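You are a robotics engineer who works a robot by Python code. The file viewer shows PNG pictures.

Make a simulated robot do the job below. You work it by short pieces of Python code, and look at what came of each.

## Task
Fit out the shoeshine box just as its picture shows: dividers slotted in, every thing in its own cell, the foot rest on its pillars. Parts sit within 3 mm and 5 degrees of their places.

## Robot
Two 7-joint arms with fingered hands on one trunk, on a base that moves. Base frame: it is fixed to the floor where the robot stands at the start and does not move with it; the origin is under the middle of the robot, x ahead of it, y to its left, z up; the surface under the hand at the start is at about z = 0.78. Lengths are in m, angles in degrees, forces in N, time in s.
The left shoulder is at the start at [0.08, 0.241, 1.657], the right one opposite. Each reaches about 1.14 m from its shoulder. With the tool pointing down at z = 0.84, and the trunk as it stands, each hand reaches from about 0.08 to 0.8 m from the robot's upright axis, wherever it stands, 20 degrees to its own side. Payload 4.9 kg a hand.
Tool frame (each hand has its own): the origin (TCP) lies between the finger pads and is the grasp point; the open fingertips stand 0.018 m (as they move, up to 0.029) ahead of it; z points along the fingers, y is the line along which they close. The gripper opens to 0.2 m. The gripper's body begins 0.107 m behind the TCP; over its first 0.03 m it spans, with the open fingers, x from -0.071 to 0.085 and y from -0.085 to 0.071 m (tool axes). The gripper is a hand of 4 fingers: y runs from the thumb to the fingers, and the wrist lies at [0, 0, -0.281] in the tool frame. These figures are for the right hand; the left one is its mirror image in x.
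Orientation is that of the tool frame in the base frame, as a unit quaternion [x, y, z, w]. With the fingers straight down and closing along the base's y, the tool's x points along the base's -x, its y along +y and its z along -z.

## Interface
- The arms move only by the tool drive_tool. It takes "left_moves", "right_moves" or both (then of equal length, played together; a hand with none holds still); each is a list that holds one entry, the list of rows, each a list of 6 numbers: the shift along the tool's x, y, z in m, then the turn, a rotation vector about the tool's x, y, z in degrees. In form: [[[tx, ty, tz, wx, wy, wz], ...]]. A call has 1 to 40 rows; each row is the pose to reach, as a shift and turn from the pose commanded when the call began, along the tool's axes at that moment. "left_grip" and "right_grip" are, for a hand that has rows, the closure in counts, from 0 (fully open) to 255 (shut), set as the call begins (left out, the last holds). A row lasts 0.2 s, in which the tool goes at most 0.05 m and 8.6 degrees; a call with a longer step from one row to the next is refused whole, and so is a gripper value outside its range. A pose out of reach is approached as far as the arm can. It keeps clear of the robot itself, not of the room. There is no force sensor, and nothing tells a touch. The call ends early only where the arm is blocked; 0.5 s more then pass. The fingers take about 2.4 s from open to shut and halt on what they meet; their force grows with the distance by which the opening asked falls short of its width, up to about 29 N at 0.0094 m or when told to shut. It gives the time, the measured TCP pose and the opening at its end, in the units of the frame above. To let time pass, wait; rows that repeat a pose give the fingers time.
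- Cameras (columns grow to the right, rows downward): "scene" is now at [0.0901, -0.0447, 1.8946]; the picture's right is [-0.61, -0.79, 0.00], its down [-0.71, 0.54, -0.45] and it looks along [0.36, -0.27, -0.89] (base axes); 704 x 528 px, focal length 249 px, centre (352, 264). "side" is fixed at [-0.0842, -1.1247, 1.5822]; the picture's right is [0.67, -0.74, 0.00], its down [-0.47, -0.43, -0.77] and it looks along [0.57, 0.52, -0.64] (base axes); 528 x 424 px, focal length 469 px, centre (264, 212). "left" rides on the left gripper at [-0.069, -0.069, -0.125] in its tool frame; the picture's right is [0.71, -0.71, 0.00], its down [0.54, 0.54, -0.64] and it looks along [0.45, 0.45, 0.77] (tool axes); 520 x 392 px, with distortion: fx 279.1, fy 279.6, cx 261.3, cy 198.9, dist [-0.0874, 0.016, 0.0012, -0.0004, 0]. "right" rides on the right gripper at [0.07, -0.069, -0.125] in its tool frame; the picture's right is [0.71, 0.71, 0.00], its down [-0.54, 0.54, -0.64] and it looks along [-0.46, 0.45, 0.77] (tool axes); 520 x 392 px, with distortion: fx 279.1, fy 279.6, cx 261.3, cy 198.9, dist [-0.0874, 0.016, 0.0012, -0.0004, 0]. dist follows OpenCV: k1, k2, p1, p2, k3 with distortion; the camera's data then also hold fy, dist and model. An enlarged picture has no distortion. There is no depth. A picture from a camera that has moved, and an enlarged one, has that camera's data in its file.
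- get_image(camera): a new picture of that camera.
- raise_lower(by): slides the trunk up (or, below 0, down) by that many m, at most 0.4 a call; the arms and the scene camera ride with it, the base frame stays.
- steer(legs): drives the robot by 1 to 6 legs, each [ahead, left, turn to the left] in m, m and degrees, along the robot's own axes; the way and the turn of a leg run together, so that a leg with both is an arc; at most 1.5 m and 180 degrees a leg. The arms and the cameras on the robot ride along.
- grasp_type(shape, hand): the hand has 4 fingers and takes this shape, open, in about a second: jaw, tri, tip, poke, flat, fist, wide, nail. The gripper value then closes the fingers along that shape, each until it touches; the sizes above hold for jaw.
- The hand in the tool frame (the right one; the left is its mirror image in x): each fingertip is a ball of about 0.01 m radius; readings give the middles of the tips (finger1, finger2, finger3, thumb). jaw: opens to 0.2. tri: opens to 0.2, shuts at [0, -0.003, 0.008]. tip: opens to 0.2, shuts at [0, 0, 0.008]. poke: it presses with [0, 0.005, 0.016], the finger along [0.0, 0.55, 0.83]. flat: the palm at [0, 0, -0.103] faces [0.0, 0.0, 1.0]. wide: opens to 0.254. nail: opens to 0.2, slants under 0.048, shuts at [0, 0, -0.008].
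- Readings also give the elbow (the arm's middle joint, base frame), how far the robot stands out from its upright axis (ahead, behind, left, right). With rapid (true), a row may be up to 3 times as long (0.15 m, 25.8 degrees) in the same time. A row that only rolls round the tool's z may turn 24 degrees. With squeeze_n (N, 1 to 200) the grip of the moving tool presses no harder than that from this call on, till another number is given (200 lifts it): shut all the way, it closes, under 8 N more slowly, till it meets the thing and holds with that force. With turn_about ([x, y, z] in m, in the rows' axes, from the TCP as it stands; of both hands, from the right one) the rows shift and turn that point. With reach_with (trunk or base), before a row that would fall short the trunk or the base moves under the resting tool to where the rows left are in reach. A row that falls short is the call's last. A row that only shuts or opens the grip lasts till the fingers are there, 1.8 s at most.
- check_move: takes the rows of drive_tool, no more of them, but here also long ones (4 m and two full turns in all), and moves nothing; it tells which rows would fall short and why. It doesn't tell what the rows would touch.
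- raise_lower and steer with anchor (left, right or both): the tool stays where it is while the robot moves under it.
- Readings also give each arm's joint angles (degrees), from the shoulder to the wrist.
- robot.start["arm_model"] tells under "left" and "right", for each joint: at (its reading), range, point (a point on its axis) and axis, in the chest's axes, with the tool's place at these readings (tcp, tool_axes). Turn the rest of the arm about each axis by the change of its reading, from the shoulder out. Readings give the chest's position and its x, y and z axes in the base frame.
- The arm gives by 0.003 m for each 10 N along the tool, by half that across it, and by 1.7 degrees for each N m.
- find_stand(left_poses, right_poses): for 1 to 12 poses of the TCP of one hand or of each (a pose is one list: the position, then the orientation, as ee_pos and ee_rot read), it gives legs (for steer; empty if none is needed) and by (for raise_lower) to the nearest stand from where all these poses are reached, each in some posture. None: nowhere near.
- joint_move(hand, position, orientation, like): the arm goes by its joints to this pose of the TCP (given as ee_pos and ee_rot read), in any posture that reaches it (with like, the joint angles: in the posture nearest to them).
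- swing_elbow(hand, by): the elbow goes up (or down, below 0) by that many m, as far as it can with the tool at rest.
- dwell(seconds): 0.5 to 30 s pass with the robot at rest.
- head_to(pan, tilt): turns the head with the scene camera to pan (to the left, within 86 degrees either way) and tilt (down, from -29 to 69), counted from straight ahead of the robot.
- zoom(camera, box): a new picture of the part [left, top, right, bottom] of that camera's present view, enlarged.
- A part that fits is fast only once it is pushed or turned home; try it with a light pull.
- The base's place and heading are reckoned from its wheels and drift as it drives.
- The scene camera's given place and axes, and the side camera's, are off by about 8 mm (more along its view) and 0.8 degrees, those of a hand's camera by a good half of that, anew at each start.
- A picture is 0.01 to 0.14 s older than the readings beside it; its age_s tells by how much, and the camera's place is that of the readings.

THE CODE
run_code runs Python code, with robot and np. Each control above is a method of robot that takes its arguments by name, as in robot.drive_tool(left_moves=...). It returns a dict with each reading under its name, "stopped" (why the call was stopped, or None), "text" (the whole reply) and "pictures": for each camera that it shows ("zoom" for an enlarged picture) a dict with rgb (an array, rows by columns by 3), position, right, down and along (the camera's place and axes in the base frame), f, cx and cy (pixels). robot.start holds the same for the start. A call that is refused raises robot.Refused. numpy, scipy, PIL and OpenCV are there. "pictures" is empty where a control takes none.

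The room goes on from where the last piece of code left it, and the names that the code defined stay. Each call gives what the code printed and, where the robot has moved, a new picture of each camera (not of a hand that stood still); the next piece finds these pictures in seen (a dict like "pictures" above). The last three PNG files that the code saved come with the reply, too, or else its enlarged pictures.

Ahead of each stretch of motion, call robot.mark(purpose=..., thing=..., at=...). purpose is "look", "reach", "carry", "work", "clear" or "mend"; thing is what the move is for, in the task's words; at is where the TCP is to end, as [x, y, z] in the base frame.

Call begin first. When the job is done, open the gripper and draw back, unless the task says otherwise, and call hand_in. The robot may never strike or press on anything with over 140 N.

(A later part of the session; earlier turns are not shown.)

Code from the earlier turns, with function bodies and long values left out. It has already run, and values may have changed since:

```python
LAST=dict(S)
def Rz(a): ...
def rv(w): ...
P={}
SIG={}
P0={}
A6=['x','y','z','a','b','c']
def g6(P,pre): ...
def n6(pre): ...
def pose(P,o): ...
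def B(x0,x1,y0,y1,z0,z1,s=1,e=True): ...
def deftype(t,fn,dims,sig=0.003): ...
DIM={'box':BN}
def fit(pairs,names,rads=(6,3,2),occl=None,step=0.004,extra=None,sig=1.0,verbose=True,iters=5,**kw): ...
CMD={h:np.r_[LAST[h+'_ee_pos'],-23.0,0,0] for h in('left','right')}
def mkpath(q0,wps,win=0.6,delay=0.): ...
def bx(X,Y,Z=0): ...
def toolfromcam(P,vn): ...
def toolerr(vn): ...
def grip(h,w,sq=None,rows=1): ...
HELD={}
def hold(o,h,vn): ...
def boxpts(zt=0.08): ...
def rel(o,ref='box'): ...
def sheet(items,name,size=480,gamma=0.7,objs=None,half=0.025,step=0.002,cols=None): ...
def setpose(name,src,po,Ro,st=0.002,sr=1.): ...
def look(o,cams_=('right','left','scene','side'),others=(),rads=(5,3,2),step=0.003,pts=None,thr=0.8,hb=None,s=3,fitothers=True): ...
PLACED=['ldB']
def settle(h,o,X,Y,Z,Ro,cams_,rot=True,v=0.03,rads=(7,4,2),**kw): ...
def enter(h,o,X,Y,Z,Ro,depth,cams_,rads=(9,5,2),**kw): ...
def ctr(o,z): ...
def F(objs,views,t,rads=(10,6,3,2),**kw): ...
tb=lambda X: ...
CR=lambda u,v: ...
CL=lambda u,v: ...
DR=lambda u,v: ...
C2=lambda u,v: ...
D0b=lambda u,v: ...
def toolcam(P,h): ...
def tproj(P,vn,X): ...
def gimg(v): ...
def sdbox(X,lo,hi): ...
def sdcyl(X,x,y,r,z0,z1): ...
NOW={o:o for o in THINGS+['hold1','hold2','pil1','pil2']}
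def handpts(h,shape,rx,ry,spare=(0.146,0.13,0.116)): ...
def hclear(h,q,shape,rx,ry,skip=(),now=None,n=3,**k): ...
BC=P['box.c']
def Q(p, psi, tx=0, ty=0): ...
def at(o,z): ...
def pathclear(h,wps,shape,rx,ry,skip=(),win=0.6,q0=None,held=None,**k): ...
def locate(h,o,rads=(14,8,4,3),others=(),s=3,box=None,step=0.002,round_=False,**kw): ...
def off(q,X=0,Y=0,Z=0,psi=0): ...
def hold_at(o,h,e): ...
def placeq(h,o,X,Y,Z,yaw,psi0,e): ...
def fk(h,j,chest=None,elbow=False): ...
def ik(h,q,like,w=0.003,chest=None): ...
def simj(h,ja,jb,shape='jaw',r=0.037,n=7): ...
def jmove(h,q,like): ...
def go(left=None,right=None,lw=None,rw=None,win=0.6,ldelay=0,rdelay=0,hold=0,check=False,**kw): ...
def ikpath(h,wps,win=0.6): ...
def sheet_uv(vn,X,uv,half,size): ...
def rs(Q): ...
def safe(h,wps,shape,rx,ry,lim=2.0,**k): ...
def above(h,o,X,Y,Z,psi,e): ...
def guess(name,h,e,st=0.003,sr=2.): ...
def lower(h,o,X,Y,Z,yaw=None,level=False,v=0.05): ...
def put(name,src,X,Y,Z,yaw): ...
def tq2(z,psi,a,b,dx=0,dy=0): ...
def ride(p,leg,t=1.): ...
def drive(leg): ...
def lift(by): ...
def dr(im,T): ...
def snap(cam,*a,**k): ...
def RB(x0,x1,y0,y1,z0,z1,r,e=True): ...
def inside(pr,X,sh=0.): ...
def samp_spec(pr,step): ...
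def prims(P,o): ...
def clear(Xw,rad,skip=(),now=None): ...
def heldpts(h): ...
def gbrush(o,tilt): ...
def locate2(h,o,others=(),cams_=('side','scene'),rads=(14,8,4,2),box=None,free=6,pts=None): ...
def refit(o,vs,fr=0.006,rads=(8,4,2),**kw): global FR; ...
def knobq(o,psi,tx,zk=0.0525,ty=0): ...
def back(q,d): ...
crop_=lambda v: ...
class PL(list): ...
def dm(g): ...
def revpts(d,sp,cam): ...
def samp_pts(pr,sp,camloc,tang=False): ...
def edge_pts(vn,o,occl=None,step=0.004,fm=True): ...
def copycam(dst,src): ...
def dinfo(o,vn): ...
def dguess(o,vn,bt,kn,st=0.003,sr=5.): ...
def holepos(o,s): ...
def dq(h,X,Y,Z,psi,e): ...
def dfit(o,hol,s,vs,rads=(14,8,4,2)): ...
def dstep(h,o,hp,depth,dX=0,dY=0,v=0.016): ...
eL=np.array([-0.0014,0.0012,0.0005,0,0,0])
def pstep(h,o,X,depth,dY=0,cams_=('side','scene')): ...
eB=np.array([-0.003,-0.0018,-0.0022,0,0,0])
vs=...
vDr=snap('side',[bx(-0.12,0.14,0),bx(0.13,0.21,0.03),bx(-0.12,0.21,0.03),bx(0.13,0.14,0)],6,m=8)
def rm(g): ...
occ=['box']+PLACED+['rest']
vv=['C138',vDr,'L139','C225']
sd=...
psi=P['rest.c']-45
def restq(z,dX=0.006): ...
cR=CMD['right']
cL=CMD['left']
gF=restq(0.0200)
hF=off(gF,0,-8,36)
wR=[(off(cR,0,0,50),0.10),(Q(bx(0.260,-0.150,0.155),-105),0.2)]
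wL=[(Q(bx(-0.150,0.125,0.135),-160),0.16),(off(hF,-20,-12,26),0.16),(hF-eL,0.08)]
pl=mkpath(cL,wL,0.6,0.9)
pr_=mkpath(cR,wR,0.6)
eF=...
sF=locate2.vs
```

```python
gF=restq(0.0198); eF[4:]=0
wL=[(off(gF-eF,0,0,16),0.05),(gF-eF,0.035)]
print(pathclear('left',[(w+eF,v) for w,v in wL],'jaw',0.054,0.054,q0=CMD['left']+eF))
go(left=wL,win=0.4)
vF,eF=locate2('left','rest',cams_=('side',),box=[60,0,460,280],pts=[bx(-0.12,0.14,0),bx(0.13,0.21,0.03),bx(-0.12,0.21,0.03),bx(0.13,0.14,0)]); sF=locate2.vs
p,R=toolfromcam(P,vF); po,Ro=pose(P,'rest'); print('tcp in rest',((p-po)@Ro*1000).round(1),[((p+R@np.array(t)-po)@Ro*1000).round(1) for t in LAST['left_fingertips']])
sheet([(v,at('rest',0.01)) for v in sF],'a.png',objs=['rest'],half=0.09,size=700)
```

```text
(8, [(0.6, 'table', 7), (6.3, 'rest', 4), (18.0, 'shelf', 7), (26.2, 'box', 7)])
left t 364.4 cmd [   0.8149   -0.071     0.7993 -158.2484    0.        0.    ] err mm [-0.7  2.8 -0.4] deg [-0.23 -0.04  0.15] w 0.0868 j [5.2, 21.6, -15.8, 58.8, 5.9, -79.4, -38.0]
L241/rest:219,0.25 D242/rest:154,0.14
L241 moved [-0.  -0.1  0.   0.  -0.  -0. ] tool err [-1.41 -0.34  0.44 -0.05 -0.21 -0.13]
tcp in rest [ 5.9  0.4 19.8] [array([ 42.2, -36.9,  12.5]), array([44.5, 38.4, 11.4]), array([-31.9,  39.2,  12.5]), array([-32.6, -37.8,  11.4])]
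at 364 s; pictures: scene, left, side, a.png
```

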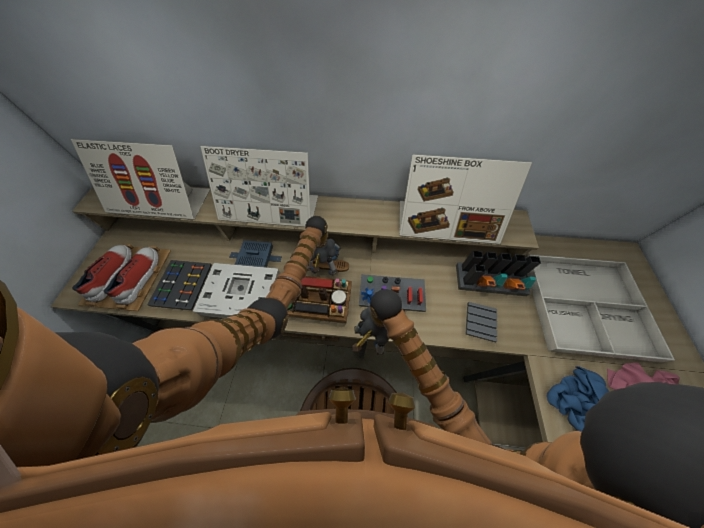

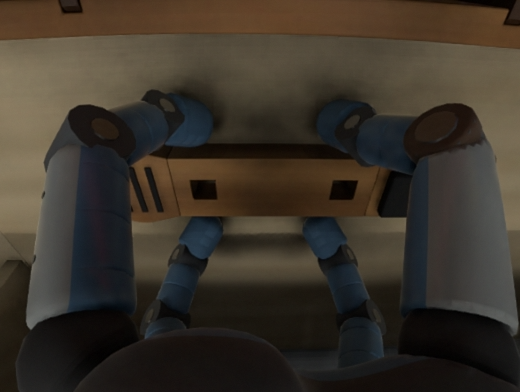

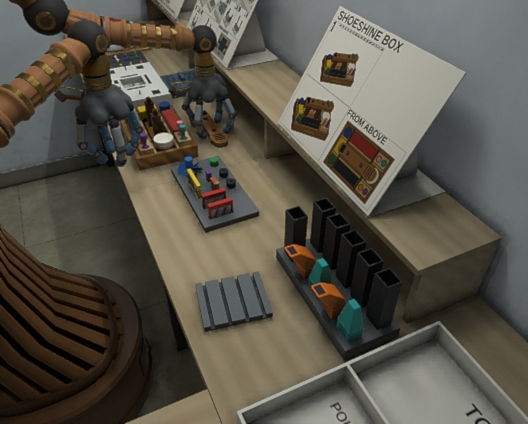

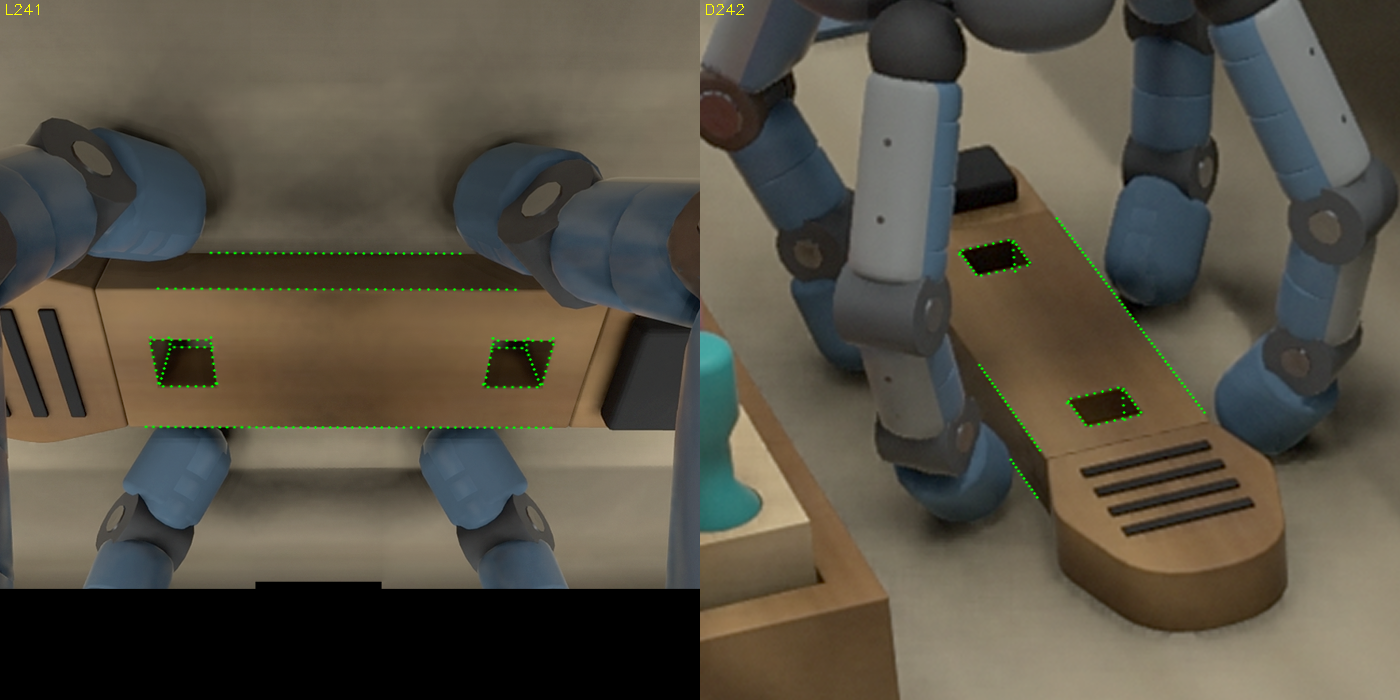

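```python
grip('left',0,sq=12)
vF,eF=locate2('left','rest',cams_=('side',),box=[60,0,460,280],pts=[bx(-0.12,0.14,0),bx(0.13,0.21,0.03),bx(-0.12,0.21,0.03),bx(0.13,0.14,0)]); sF=locate2.vs
p,R=toolfromcam(P,vF); po,Ro=pose(P,'rest'); print('tcp in rest',((p-po)@Ro*1000).round(1),[((p+R@np.array(t)-po)@Ro*1000).round(1) for t in LAST['left_fingertips']])
sheet([(v,at('rest',0.01)) for v in sF],'a.png',objs=['rest'],half=0.09,size=700)
hold('rest','left',vF); NOW.pop('rest'); cL=CMD['left']; eL=np.array([-0.0018,0.0004,-0.0005,0,0,0])
tL=placeq('left','rest',-0.0100,0,0.134,BC,-158.9,eL); print(tL,tb(tL[:3]))
wL=[(off(cL,0,-2,14),0.05),(off(cL,0,-36,62),0.10),(off(cL,0,-56,112),0.12),(off(tL,0,85,12),0.12),(off(tL,0,14,10),0.12),(tL,0.05)]
safe('left',wL[1:],'jaw',0.042,0.042,held=heldpts('left'),q0=wL[0][0]+eF); ikpath('left',wL)
```

```text
grip t 365.1 0.0694 [[-0.046, 0.0004, 0.0085], [-0.0005, 0.0457, 0.0079], [0.0463, -0.0001, 0.0085], [-0.0002, -0.0445, 0.0084]]
L243/rest:195,0.29 D244/rest:140,0.15
L243 moved [ 0.3  0.1 -0.1  0.  -0.  -0.1] tool err [-1.54  0.37  0.4   0.03 -0.01 -0.14]
tcp in rest [ 5.5 -0.2 19.8] [array([ 38.4, -32.3,  11.2]), array([38.1, 31.9, 12. ]), array([-27.4,  32.4,  11.4]), array([-25.7, -31.8,  11.4])]
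[   0.6533    0.004     0.9364 -158.735    -0.0131   -0.1458] [ -4.8   1.6 154.3]
left rows 15 [(9.5, 'pilL', 14), (9.5, 'pilR', 14), (15.6, 'table', 0), (21.9, 'shelf', 0)]
ik left err 0.0 min [   5.   -3.  -16.   58.   -1. -106.  -42.] max [ 10.  22. -14. 108.   6. -80. -38.]
at 365 s; pictures: scene, left, side, a.png
```

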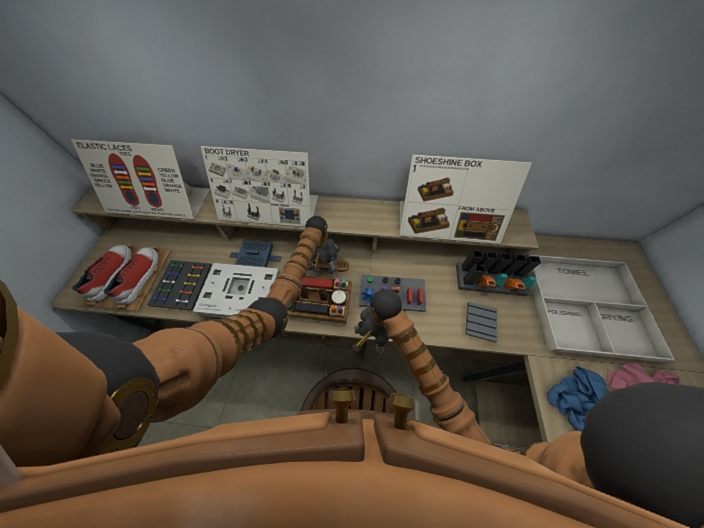

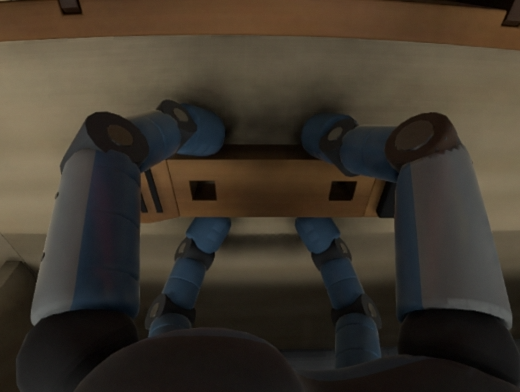

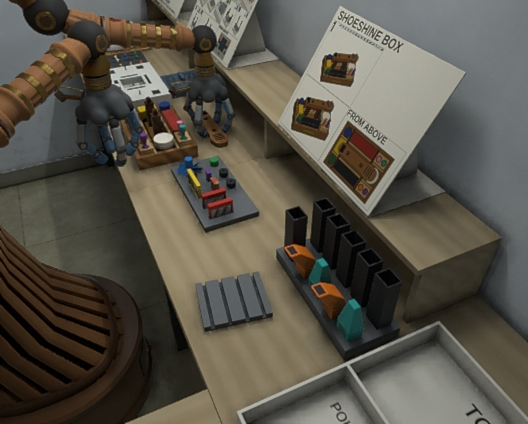

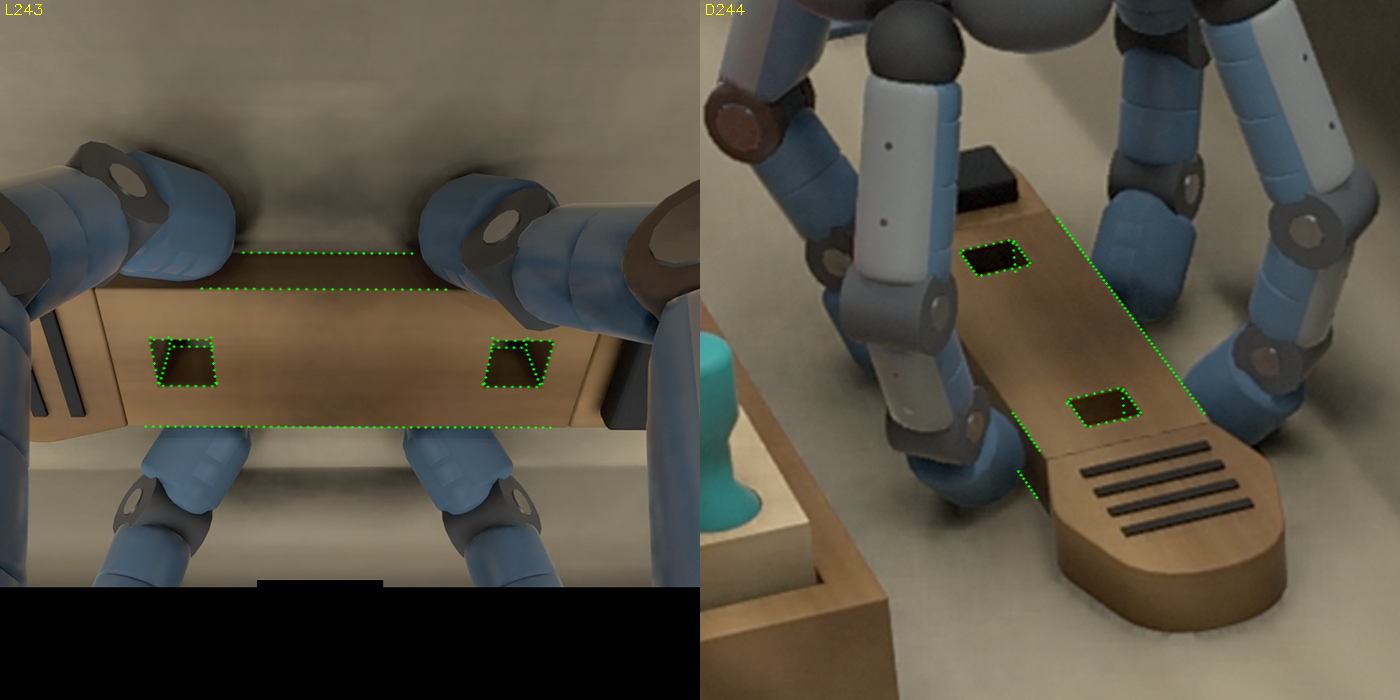

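```python
robot.mark(purpose='carry',thing='foot rest',at=[round(float(x),3) for x in tL[:3]])
go(left=[(off(cL,0,-3,14),0.03)],win=0.4,squeeze_n=16); print(LAST['left_fingertips'])
guess('resth','left',eF,0.003,3.)
vL=snap('left',box=[60,0,460,280],s=3); vD=snap('side',[bx(-0.12,0.14,0),bx(0.13,0.21,0.05),bx(-0.12,0.21,0.05),bx(0.13,0.14,0)],6,m=5); copycam(vD,sF[1])
fit([(vL,'box'),(vD,'box')],n6('v_'+vL)+n6('v_'+vD),rads=(9,5,3),occl=['box']+PLACED)
fit([(vL,'resth'),(vD,'resth')],n6('resth'),rads=(14,8,4,2),occl=['box','resth']+PLACED,step=0.002); print(rel('resth'))
p,R=toolfromcam(P,vL); po,Ro=pose(P,'resth'); print('tcp in rest',((p-po)@Ro*1000).round(1),[((p+R@np.array(t)-po)@Ro*1000).round(1) for t in LAST['left_fingertips']])
sheet([(v,at('resth',0.01)) for v in(vL,vD)],'a.png',objs=['resth'],half=0.09,size=700)
```

```text
left t 366.7 cmd [   0.8121   -0.0698    0.8133 -158.2484    0.        0.    ] err mm [-1.2  2.2 -1.2] deg [-0.23 -0.04  0.15] w 0.0605 j [5.6, 20.5, -15.8, 62.5, 5.5, -81.9, -38.0]
[[-0.0352, -0.0046, 0.0048], [0.0049, 0.036, 0.0053], [0.0363, 0.0058, 0.0054], [-0.0007, -0.0359, 0.0064]]
L245/box:115,0.22 D246/box:149,0.15
L245/resth:120,0.21 D246/resth:130,0.25
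(array([ -6.1485, 177.9051,   9.963 ]), array([-1.9813,  1.0118,  1.5938]))
tcp in rest [ 4.9 -2.5 20.5] [array([ 27.9, -29.7,  16.6]), array([25.7, 27.3, 15.4]), array([-17.9,  26.2,  14.2]), array([-18.6, -29.6,  13.7])]
at 367 s; pictures: scene, left, side, a.png
```

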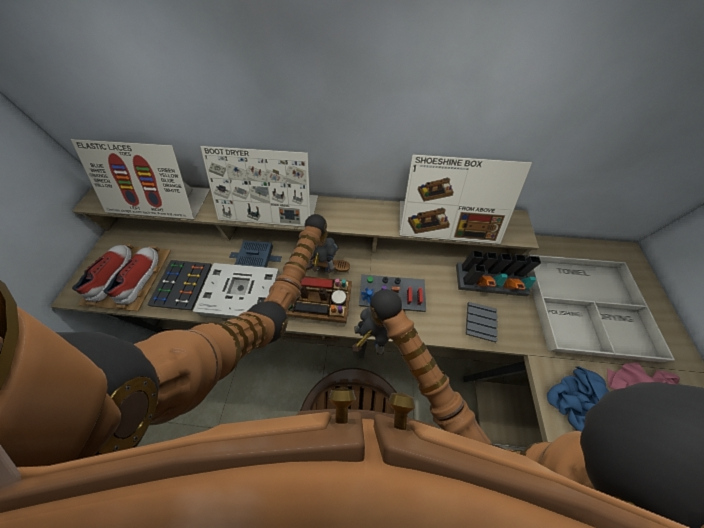

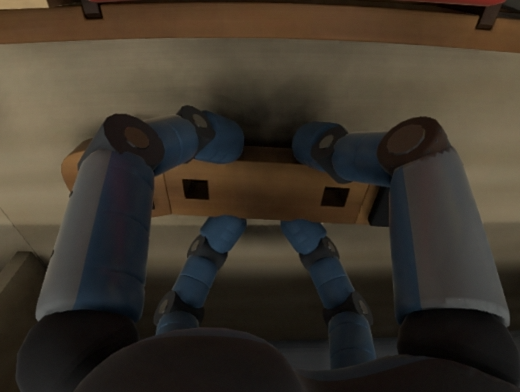

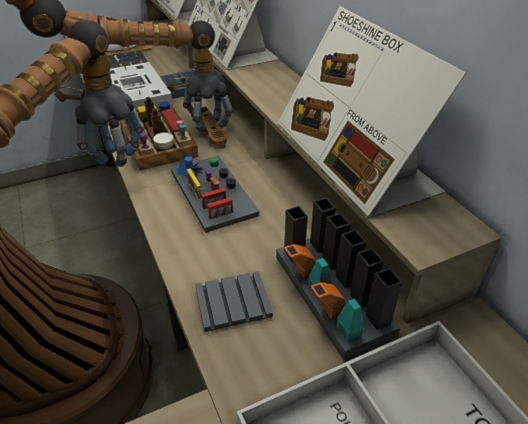

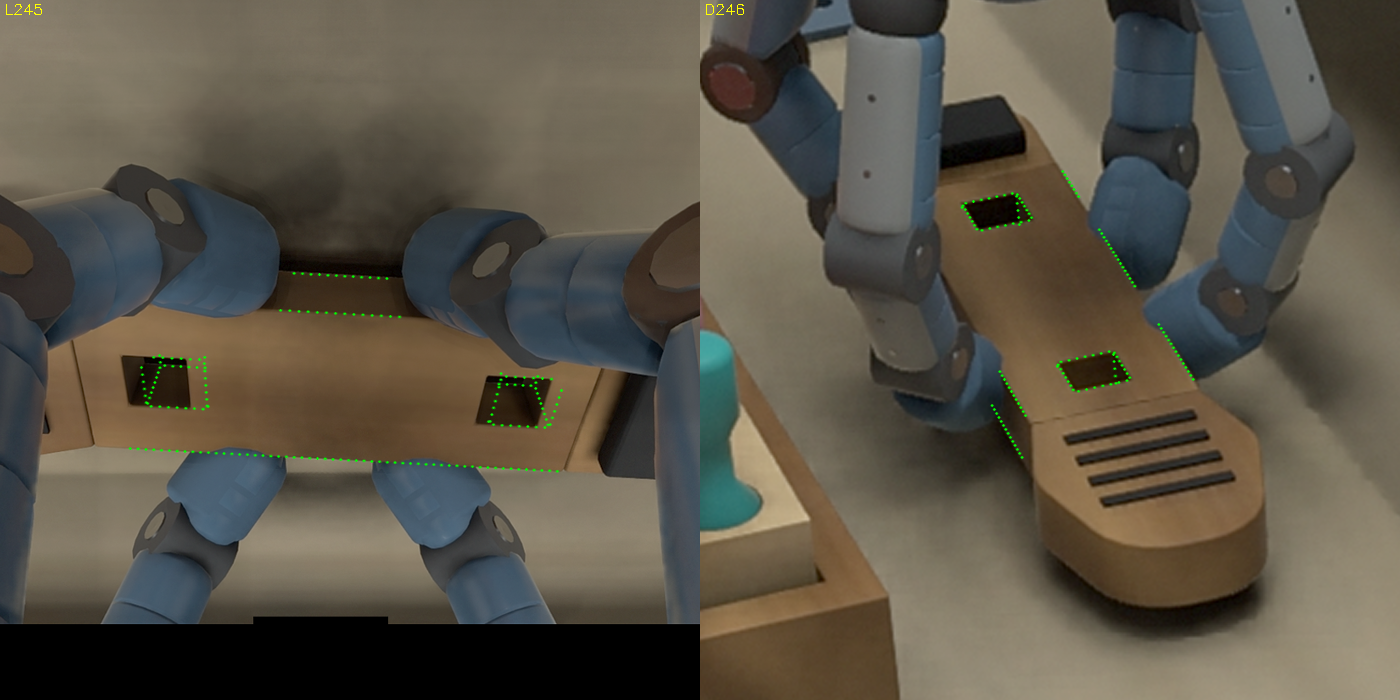

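```python
best=None
for dX,dZ,b in[(3,3,0),(4,4,-1),(2,2,1),(5,5,0)]:
    setpose('resth','rest',bx(-0.0061+dX/1000,0.1779,0.010+dZ/1000),Rz(BC)@rv(np.array([1,b,0.]))@Rz(-2),0.004,3.)
    fit([(vL,'resth'),(vD,'resth')],n6('resth'),rads=(20,12,6,3,2),occl=['box','resth']+PLACED,step=0.002); n=sum(len(m['sp']) for m in fit.Ms); print(rel('resth'),n)
    if best is None or n>best[0]: best=(n,g6(P,'resth').copy())
for k,x in zip(n6('resth'),best[1]): P[k]=x
p,R=toolfromcam(P,vL); po,Ro=pose(P,'resth'); print('tcp in rest',((p-po)@Ro*1000).round(1),[((p+R@np.array(t)-po)@Ro*1000).round(1) for t in LAST['left_fingertips']])
sheet([(v,at('resth',0.01)) for v in(vL,vD)],'a.png',objs=['resth'],half=0.09,size=700)
```

```text
L245/resth:158,0.21 D246/resth:133,1.13
(array([ -2.4042, 176.1633,  11.5795]), array([-2.0637,  0.0744,  1.5024])) 291
L245/resth:158,0.22 D246/resth:133,1.13
(array([ -2.4059, 176.1635,  11.5794]), array([-2.0738,  0.0745,  1.4905])) 291
L245/resth:158,0.21 D246/resth:133,1.12
(array([ -2.4016, 176.1629,  11.58  ]), array([-2.0501,  0.0744,  1.5182])) 291
L245/resth:158,0.21 D246/resth:133,1.13
(array([ -2.4032, 176.1601,  11.5833]), array([-2.0614,  0.0728,  1.5049])) 291
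tcp in rest [ 1.2 -1.2 18.7] [array([ 24.3, -28.3,  14.3]), array([21.9, 28.7, 14.1]), array([-21.6,  27.5,  12.9]), array([-22.3, -28.2,  11.6])]
at 367 s; pictures: a.png
```

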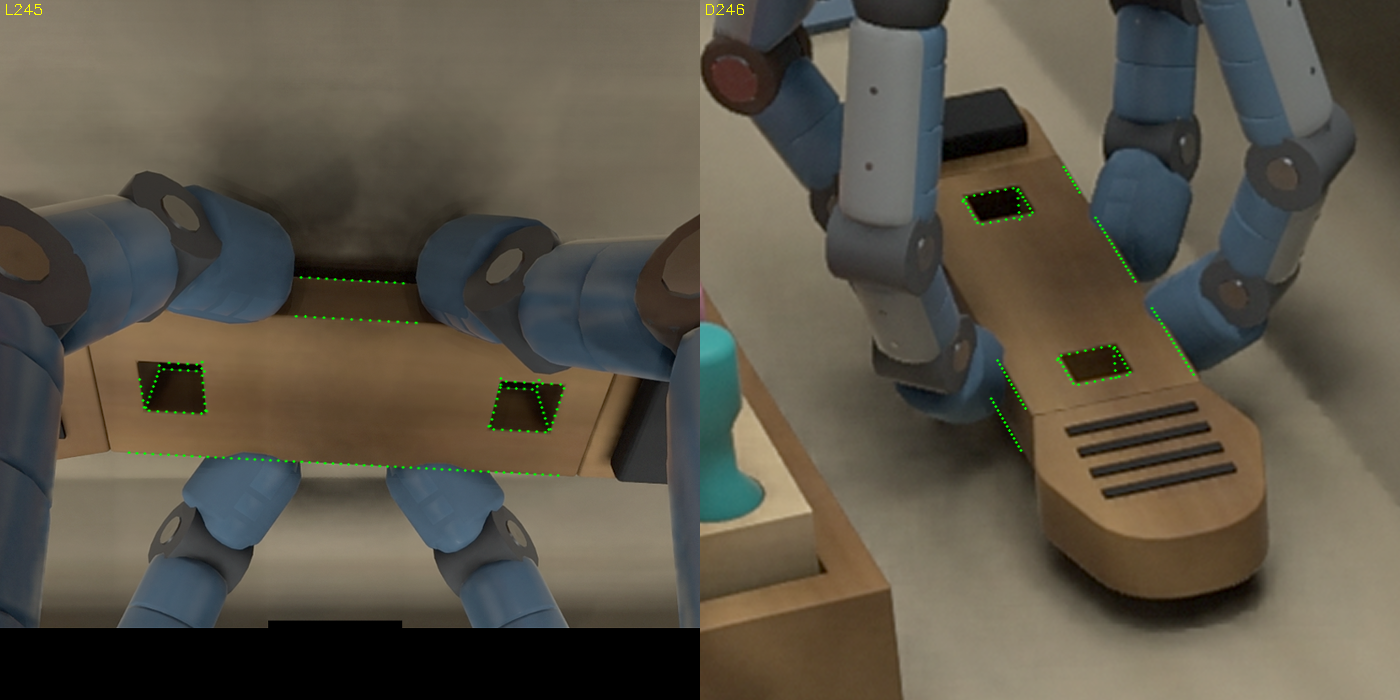

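```python
hold('resth','left',vL); cL=CMD['left']; vLa=vL
wL=[(off(cL,0,-30,44),0.08),(off(cL,0,-42,72),0.08)]
safe('left',wL,'jaw',0.037,0.037,held=heldpts('left'),q0=cL+eF)
go(left=wL,win=0.5); print(LAST['left_fingertips'])
guess('resth','left',eF,0.003,3.)
vL=snap('left',box=[60,0,460,280],s=3)
fit([(vL,'box')],n6('v_'+vL),rads=(9,5,3),occl=['box','resth']+PLACED)
p,R=toolfromcam(P,vL); o_,t_,R_=HELD['left']; setpose('resth','resth',p+R@t_,R@R_,0.003,3.)
fit([(vL,'resth')],n6('resth'),rads=(14,8,4,2),occl=['box','resth']+PLACED,step=0.002); print(rel('resth'))
po,Ro=pose(P,'resth'); print('tcp in rest',((p-po)@Ro*1000).round(1),[((p+R@np.array(t)-po)@Ro*1000).round(1) for t in LAST['left_fingertips']])
sheet([(vL,at('resth',0.01))],'a.png',objs=['resth'],half=0.09,size=700)
```

```text
left rows 9 [(12.7, 'table', 0), (22.2, 'shelf', 0), (29.0, 'box', 3), (33.2, 'redP', 4)]
left t 368.7 cmd [   0.7737   -0.0528    0.8853 -158.2484    0.        0.    ] err mm [-1.1  2.3  0. ] deg [-0.23 -0.04  0.15] w 0.0601 j [7.7, 13.1, -15.5, 82.7, 3.4, -94.9, -38.8]
[[-0.0348, -0.0041, 0.0049], [0.0049, 0.036, 0.0053], [0.0363, 0.0058, 0.0054], [-0.0007, -0.0359, 0.0064]]
L247/box:97,0.17
L247/resth:156,0.32
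(array([ -3.6722, 134.6027,  84.2544]), array([-1.9606,  0.0785,  1.5621]))
tcp in rest [ 0.8 -1.5 19. ] [array([ 23.9, -28. ,  14.7]), array([21.6, 28.4, 14.4]), array([-21.9,  27.2,  13. ]), array([-22.7, -28.5,  11.8])]
at 369 s; pictures: scene, left, side, a.png
```

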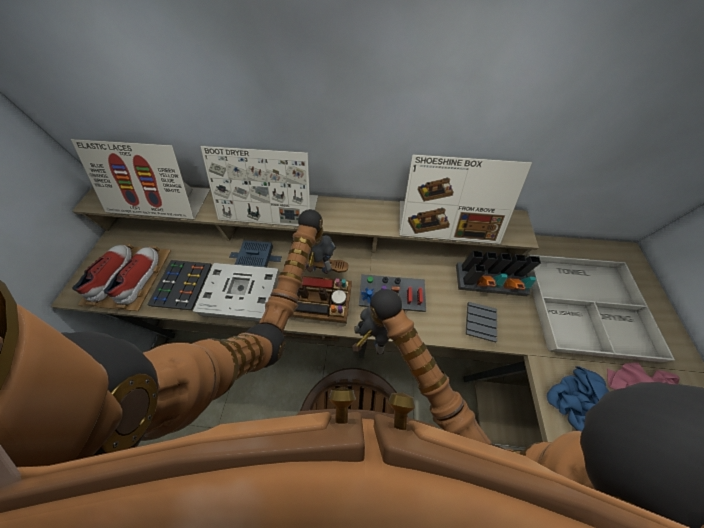

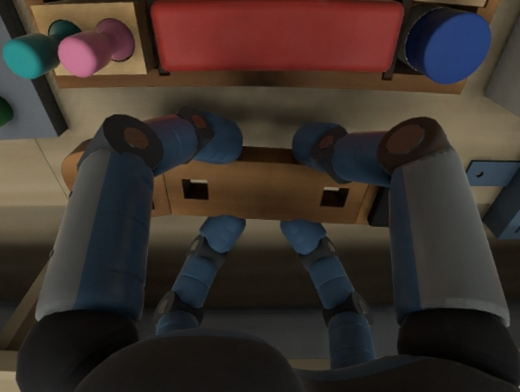

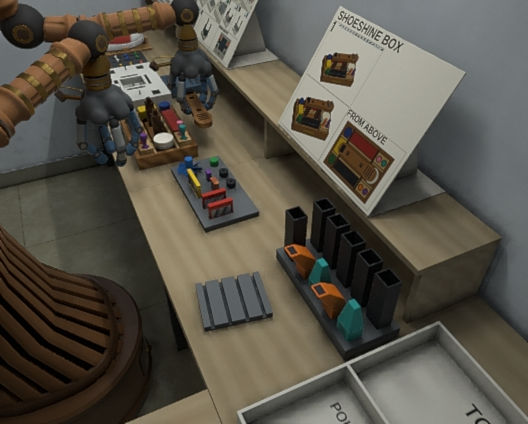

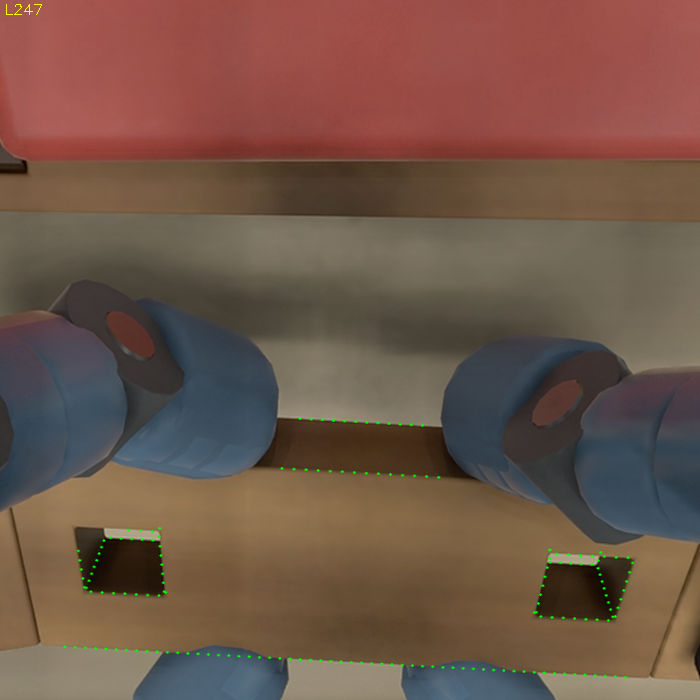

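```python
hold('resth','left',vL); cL=CMD['left']; eL=np.array([-0.0018,0.0006,-0.0005,0,0,0])
tL=placeq('left','resth',-0.0101,0,0.134,BC,-158.9,eL); print(tL,tb(tL[:3]))
wL=[(off(cL,0,-16,36),0.09),(off(tL,0,80,10),0.11),(off(tL,0,14,8),0.12),(tL,0.05)]
safe('left',wL,'jaw',0.037,0.037,held=heldpts('left'),q0=cL+eL); ikpath('left',wL)
go(left=wL)
guess('resth','left',eL,0.003,2.)
def rlook():
    vs=look(None,cams_=('left','side','scene'),others=PLACED,hb=[60,0,460,280],s=3,pts=list(boxpts())+[bx(-0.11,0,0.16),bx(0.12,0,0.16)])
    occ=look.occ+['resth']; vn=sum([n6('v_'+v) for v in vs],[])
    fit([(v,'resth') for v in vs],n6('resth'),rads=(16,9,5,3),occl=occ,step=0.002,verbose=False)
    sd=fit([(v,x) for v in vs for x in('box','resth','pilL','pilR','holdF','holdB')],vn+n6('resth'),rads=(4,2),occl=occ,step=0.002)
    print(rel('resth'),[round(sd[n]*(1000 if i<3 else 1),2) for i,n in enumerate(n6('resth'))],toolerr(vs[0]))
    po,Ro=pose(P,'resth')
    for o,s in(('pilL',-1),('pilR',1)): print(o,'hole - tenon',(tb(po+Ro@[s*P['rest.d'],0,0])-tb(at(o,0.0976))).round(2))
    sheet([(v,bx(-0.01,0,0.125)) for v in vs],'a.png',objs=['resth','pilL','pilR'],half=0.08,size=660,gamma=0.6); return vs
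vs=rlook()
```

```text
[   0.654     0.0088    0.9356 -156.2879   -1.6348    0.4974] [ -9.5   0.3 153.5]
left rows 12 [(9.5, 'pilL', 11), (9.5, 'pilR', 11), (24.3, 'pinkP', 2), (24.7, 'tealP', 2)]
ik left err 0.0 min [   7.   -3.  -16.   83.    1. -106.  -41.] max [ 10.  14. -13. 108.   4. -96. -38.]
left t 371.6 cmd [   0.654     0.0088    0.9356 -156.2879   -1.6348    0.4974] err mm [-2.   0.5 -0.3] deg [-0.24  0.05 -0.06] w 0.0604 j [10.5, -4.2, -13.0, 109.4, 1.0, -104.8, -42.0]
L248/box:663,0.35 L248/resth:161,0.31 L248/pilL:56,0.85 L248/pilR:51,0.57 L248/holdF:168,0.46 L248/holdB:2,0.05 D249/box:847,0.28 D249/resth:122,0.43 D249/pilL:68,0.23 D249/pilR:83,0.38 D249/holdF:124,0.22 D249/holdB:154,0.22 C250/box:848,0.21 C250/resth:91,0.29 C250/pilL:36,0.57 C250/pilR:85,0.92 C250/holdF:177,0.22 C250/holdB:122,0.30
(array([ -9.9118,   0.2127, 133.766 ]), array([0.0492, 0.2754, 0.1037])) [np.float64(0.09), np.float64(0.07), np.float64(0.1), np.float64(0.12), np.float64(0.13), np.float64(0.1)] [-0.0023  0.0008 -0.0001 -0.216  -0.4462 -0.1015]
pilL hole - tenon [ 0.3  0.2 37.2]
pilR hole - tenon [ 0.1  0.4 37.1]
at 372 s; pictures: scene, left, side, a.png
```

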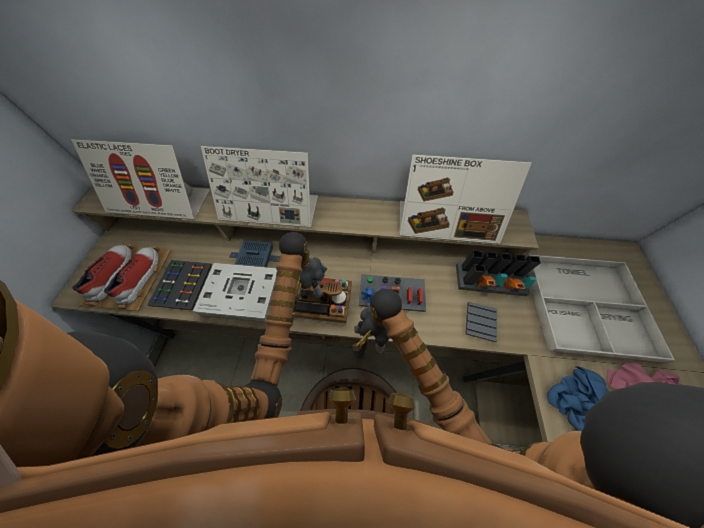

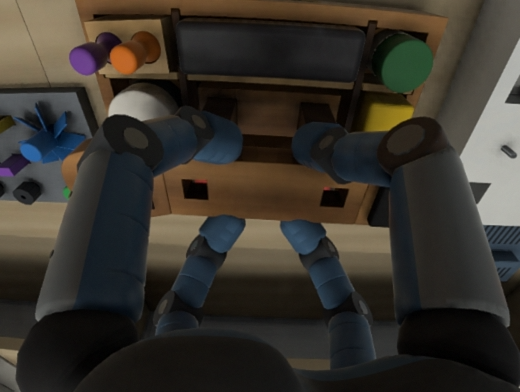

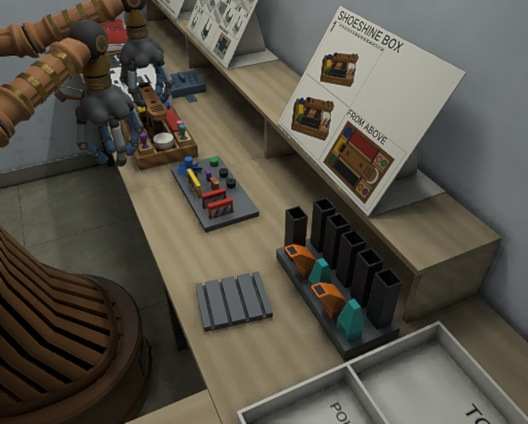

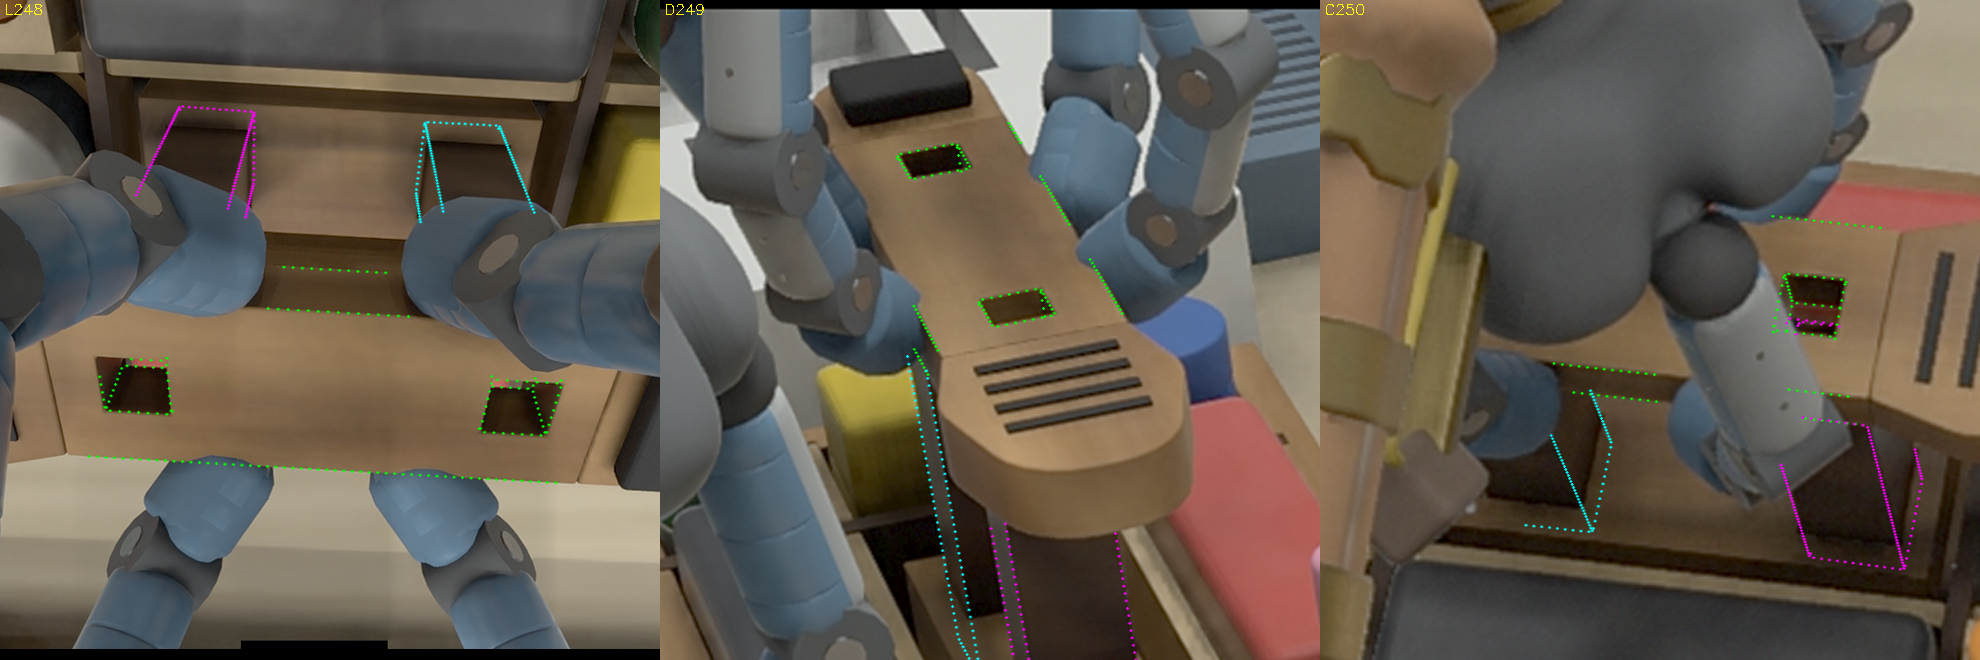

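```python
c=CMD['left']
go(left=[(off(c,-0.5,-0.3,-2.5),0.008),(off(c,-0.6,-0.3,-12),0.014),(off(c,-0.7,-0.3,-19),0.018),(off(c,-0.7,-0.3,-23.8),0.012)],win=0.25)
setpose('resth','resth',bx(-0.0101,0,0.112),Rz(BC),0.002,2.)
vs=rlook(); print(LAST['left_fingertips'])
```

```text
left t 374.3 cmd [   0.654     0.0096    0.9118 -156.2879   -1.6348    0.4974] err mm [-1.9  1.8  2.2] deg [-0.21 -0.07 -0.06] w 0.0604 j [10.4, -4.6, -12.7, 106.7, 0.8, -101.8, -42.2]
L251/box:637,0.31 L251/resth:140,0.31 L251/pilL:38,1.40 L251/pilR:32,0.74 L251/holdF:160,0.43 D252/box:831,0.27 D252/resth:122,0.33 D252/pilL:49,0.49 D252/pilR:60,0.46 D252/holdF:126,0.23 D252/holdB:154,0.22 C253/box:818,0.22 C253/resth:79,0.26 C253/pilL:16,0.79 C253/pilR:56,0.72 C253/holdF:178,0.18 C253/holdB:137,0.20
(array([-10.2144,  -0.1552, 112.36  ]), array([-0.035 ,  0.2955,  0.1455])) [np.float64(0.09), np.float64(0.07), np.float64(0.1), np.float64(0.12), np.float64(0.14), np.float64(0.1)] [-0.0026  0.0005  0.0022 -0.1885 -0.3577 -0.236 ]
pilL hole - tenon [ 0.  -0.1 15.9]
pilR hole - tenon [-0.2  0.  15.7]
[[-0.0348, -0.0041, 0.0049], [0.0039, 0.0356, 0.0066], [0.0363, 0.0058, 0.0054], [-0.0007, -0.0359, 0.0064]]
at 374 s; pictures: scene, left, side, a.png
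```

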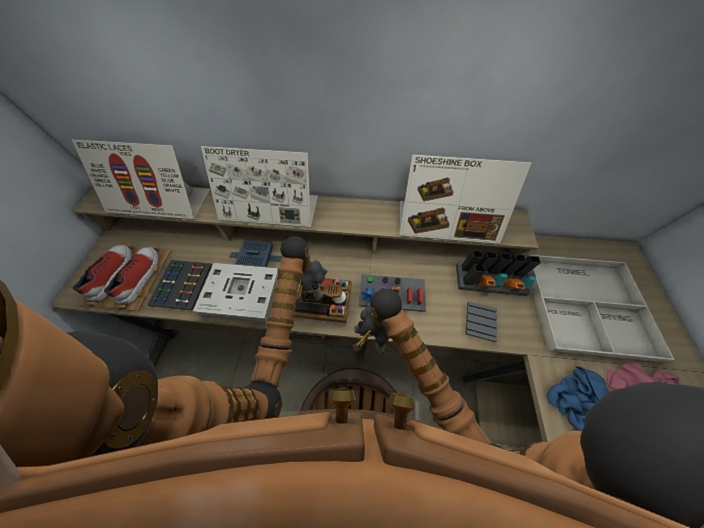

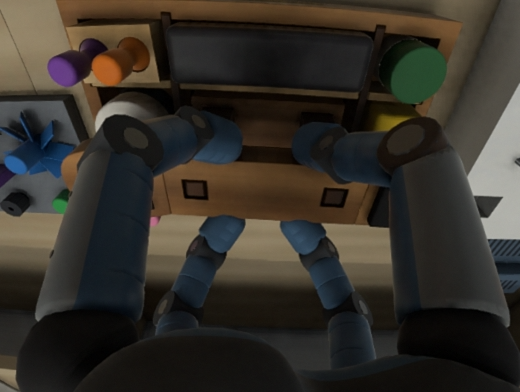

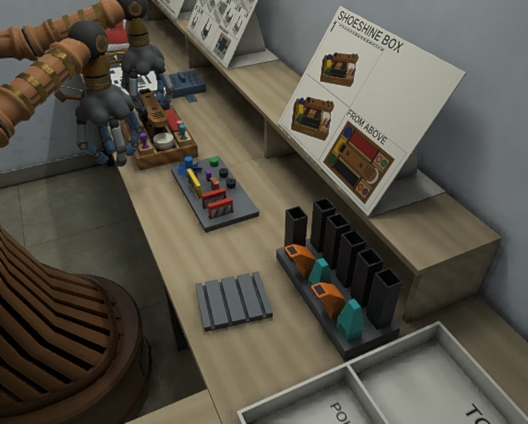

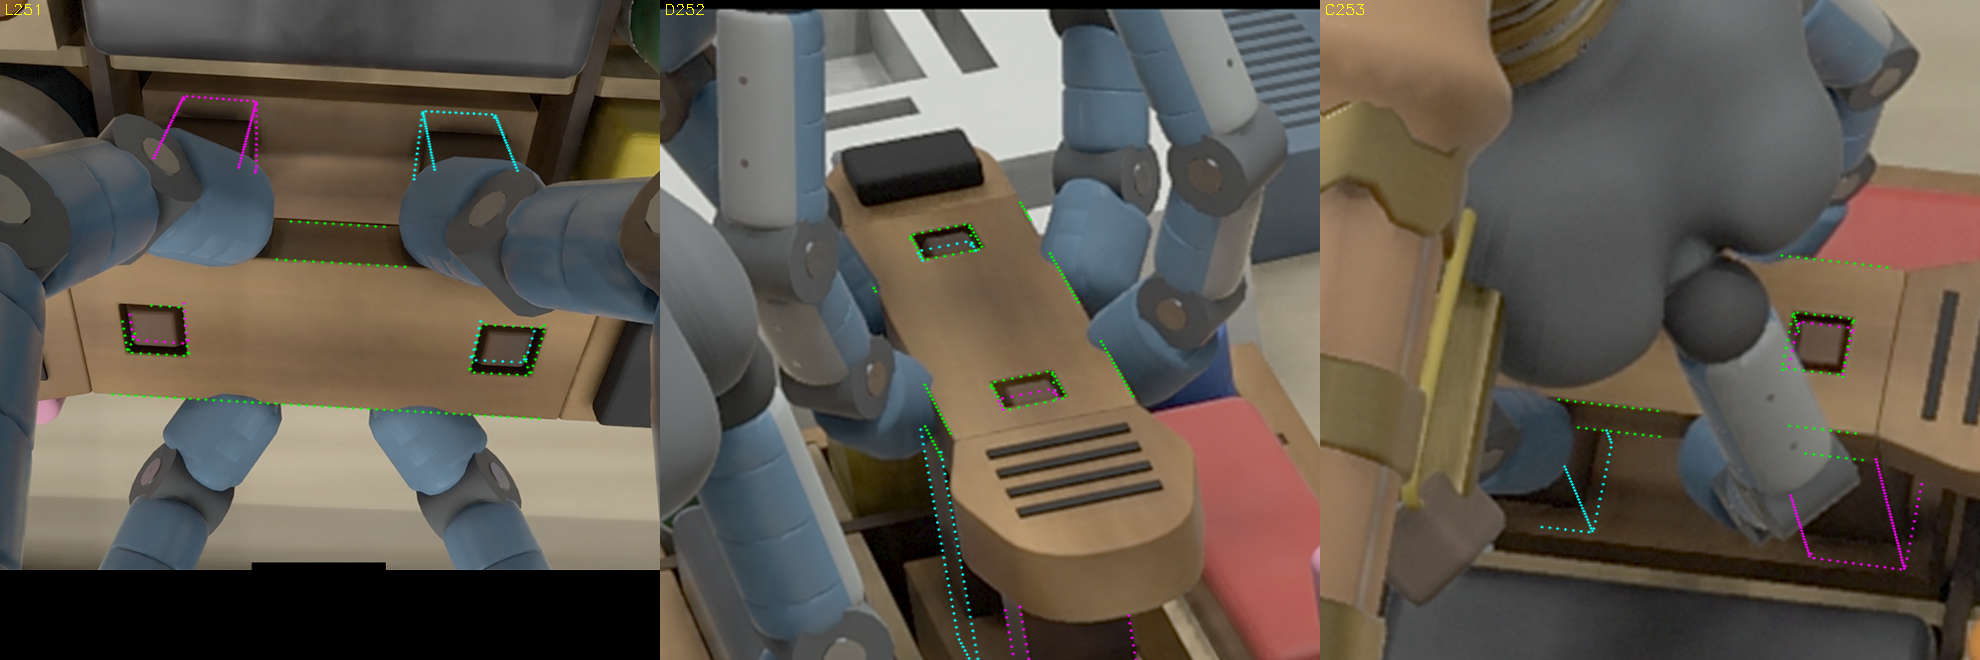

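```python
robot.mark(purpose='work',thing='foot rest',at=[round(float(x),3) for x in CMD['left'][:3]])
c=CMD['left']; go(left=[(off(c,0,0,-3.5),0.01)],win=0.2)
setpose('resth','resth',bx(-0.0101,0,0.112),Rz(BC),0.002,2.); vs=rlook()
go(left=[(off(c,0,0,4.5),0.018)],win=0.2)
setpose('resth','resth',bx(-0.0101,0,0.1135),Rz(BC),0.002,2.); vs=rlook(); print(LAST['left_fingertips'])
```

```text
left t 375.4 cmd [   0.654     0.0096    0.9083 -156.2879   -1.6348    0.4974] err mm [-1.4  1.7  5.4] deg [-0.21 -0.07 -0.06] w 0.0608 j [10.4, -4.5, -12.7, 106.5, 0.8, -101.7, -42.2]
L254/box:621,0.32 L254/resth:140,0.32 L254/pilL:34,1.02 L254/pilR:32,0.48 L254/holdF:161,0.45 D255/box:829,0.28 D255/resth:124,0.30 D255/pilL:54,0.49 D255/pilR:58,0.67 D255/holdF:125,0.22 D255/holdB:154,0.22 C256/box:819,0.21 C256/resth:81,0.25 C256/pilL:17,0.78 C256/pilR:58,0.82 C256/holdF:175,0.19 C256/holdB:137,0.25
(array([-10.2844,   0.178 , 112.3645]), array([-0.0584,  0.2004,  0.1257])) [np.float64(0.09), np.float64(0.07), np.float64(0.09), np.float64(0.12), np.float64(0.14), np.float64(0.09)] [-0.0021  0.0004  0.0053 -0.1447 -0.3144 -0.2354]
pilL hole - tenon [-0.1  0.2 15.9]
pilR hole - tenon [-0.3  0.3 15.7]
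left t 376.7 cmd [   0.654     0.0096    0.9163 -156.2879   -1.6348    0.4974] err mm [-2.5  2.2 -0.5] deg [-0.24  0.05 -0.06] w 0.0607 j [10.4, -4.6, -12.7, 107.1, 0.9, -102.1, -42.3]
L257/box:639,0.29 L257/resth:142,0.32 L257/pilL:36,1.07 L257/pilR:35,0.35 L257/holdF:160,0.43 D258/box:839,0.28 D258/resth:121,0.39 D258/pilL:55,0.32 D258/pilR:62,0.42 D258/holdF:127,0.23 D258/holdB:154,0.21 C259/box:823,0.20 C259/resth:81,0.24 C259/pilL:16,1.16 C259/pilR:56,0.79 C259/holdF:178,0.18 C259/holdB:137,0.26
(array([-10.78  ,  -0.0214, 114.5402]), array([-0.0225,  0.5609,  0.1849])) [np.float64(0.1), np.float64(0.07), np.float64(0.1), np.float64(0.12), np.float64(0.14), np.float64(0.1)] [-0.0023  0.001  -0.     -0.1922 -0.4232 -0.2152]
pilL hole - tenon [-0.5 -0.  18.1]
pilR hole - tenon [-0.8  0.2 17.8]
[[-0.0347, -0.0036, 0.0061], [0.0039, 0.0356, 0.0066], [0.0363, 0.0058, 0.0054], [-0.0007, -0.0359, 0.0064]]
at 377 s; pictures: scene, side, a.png
```

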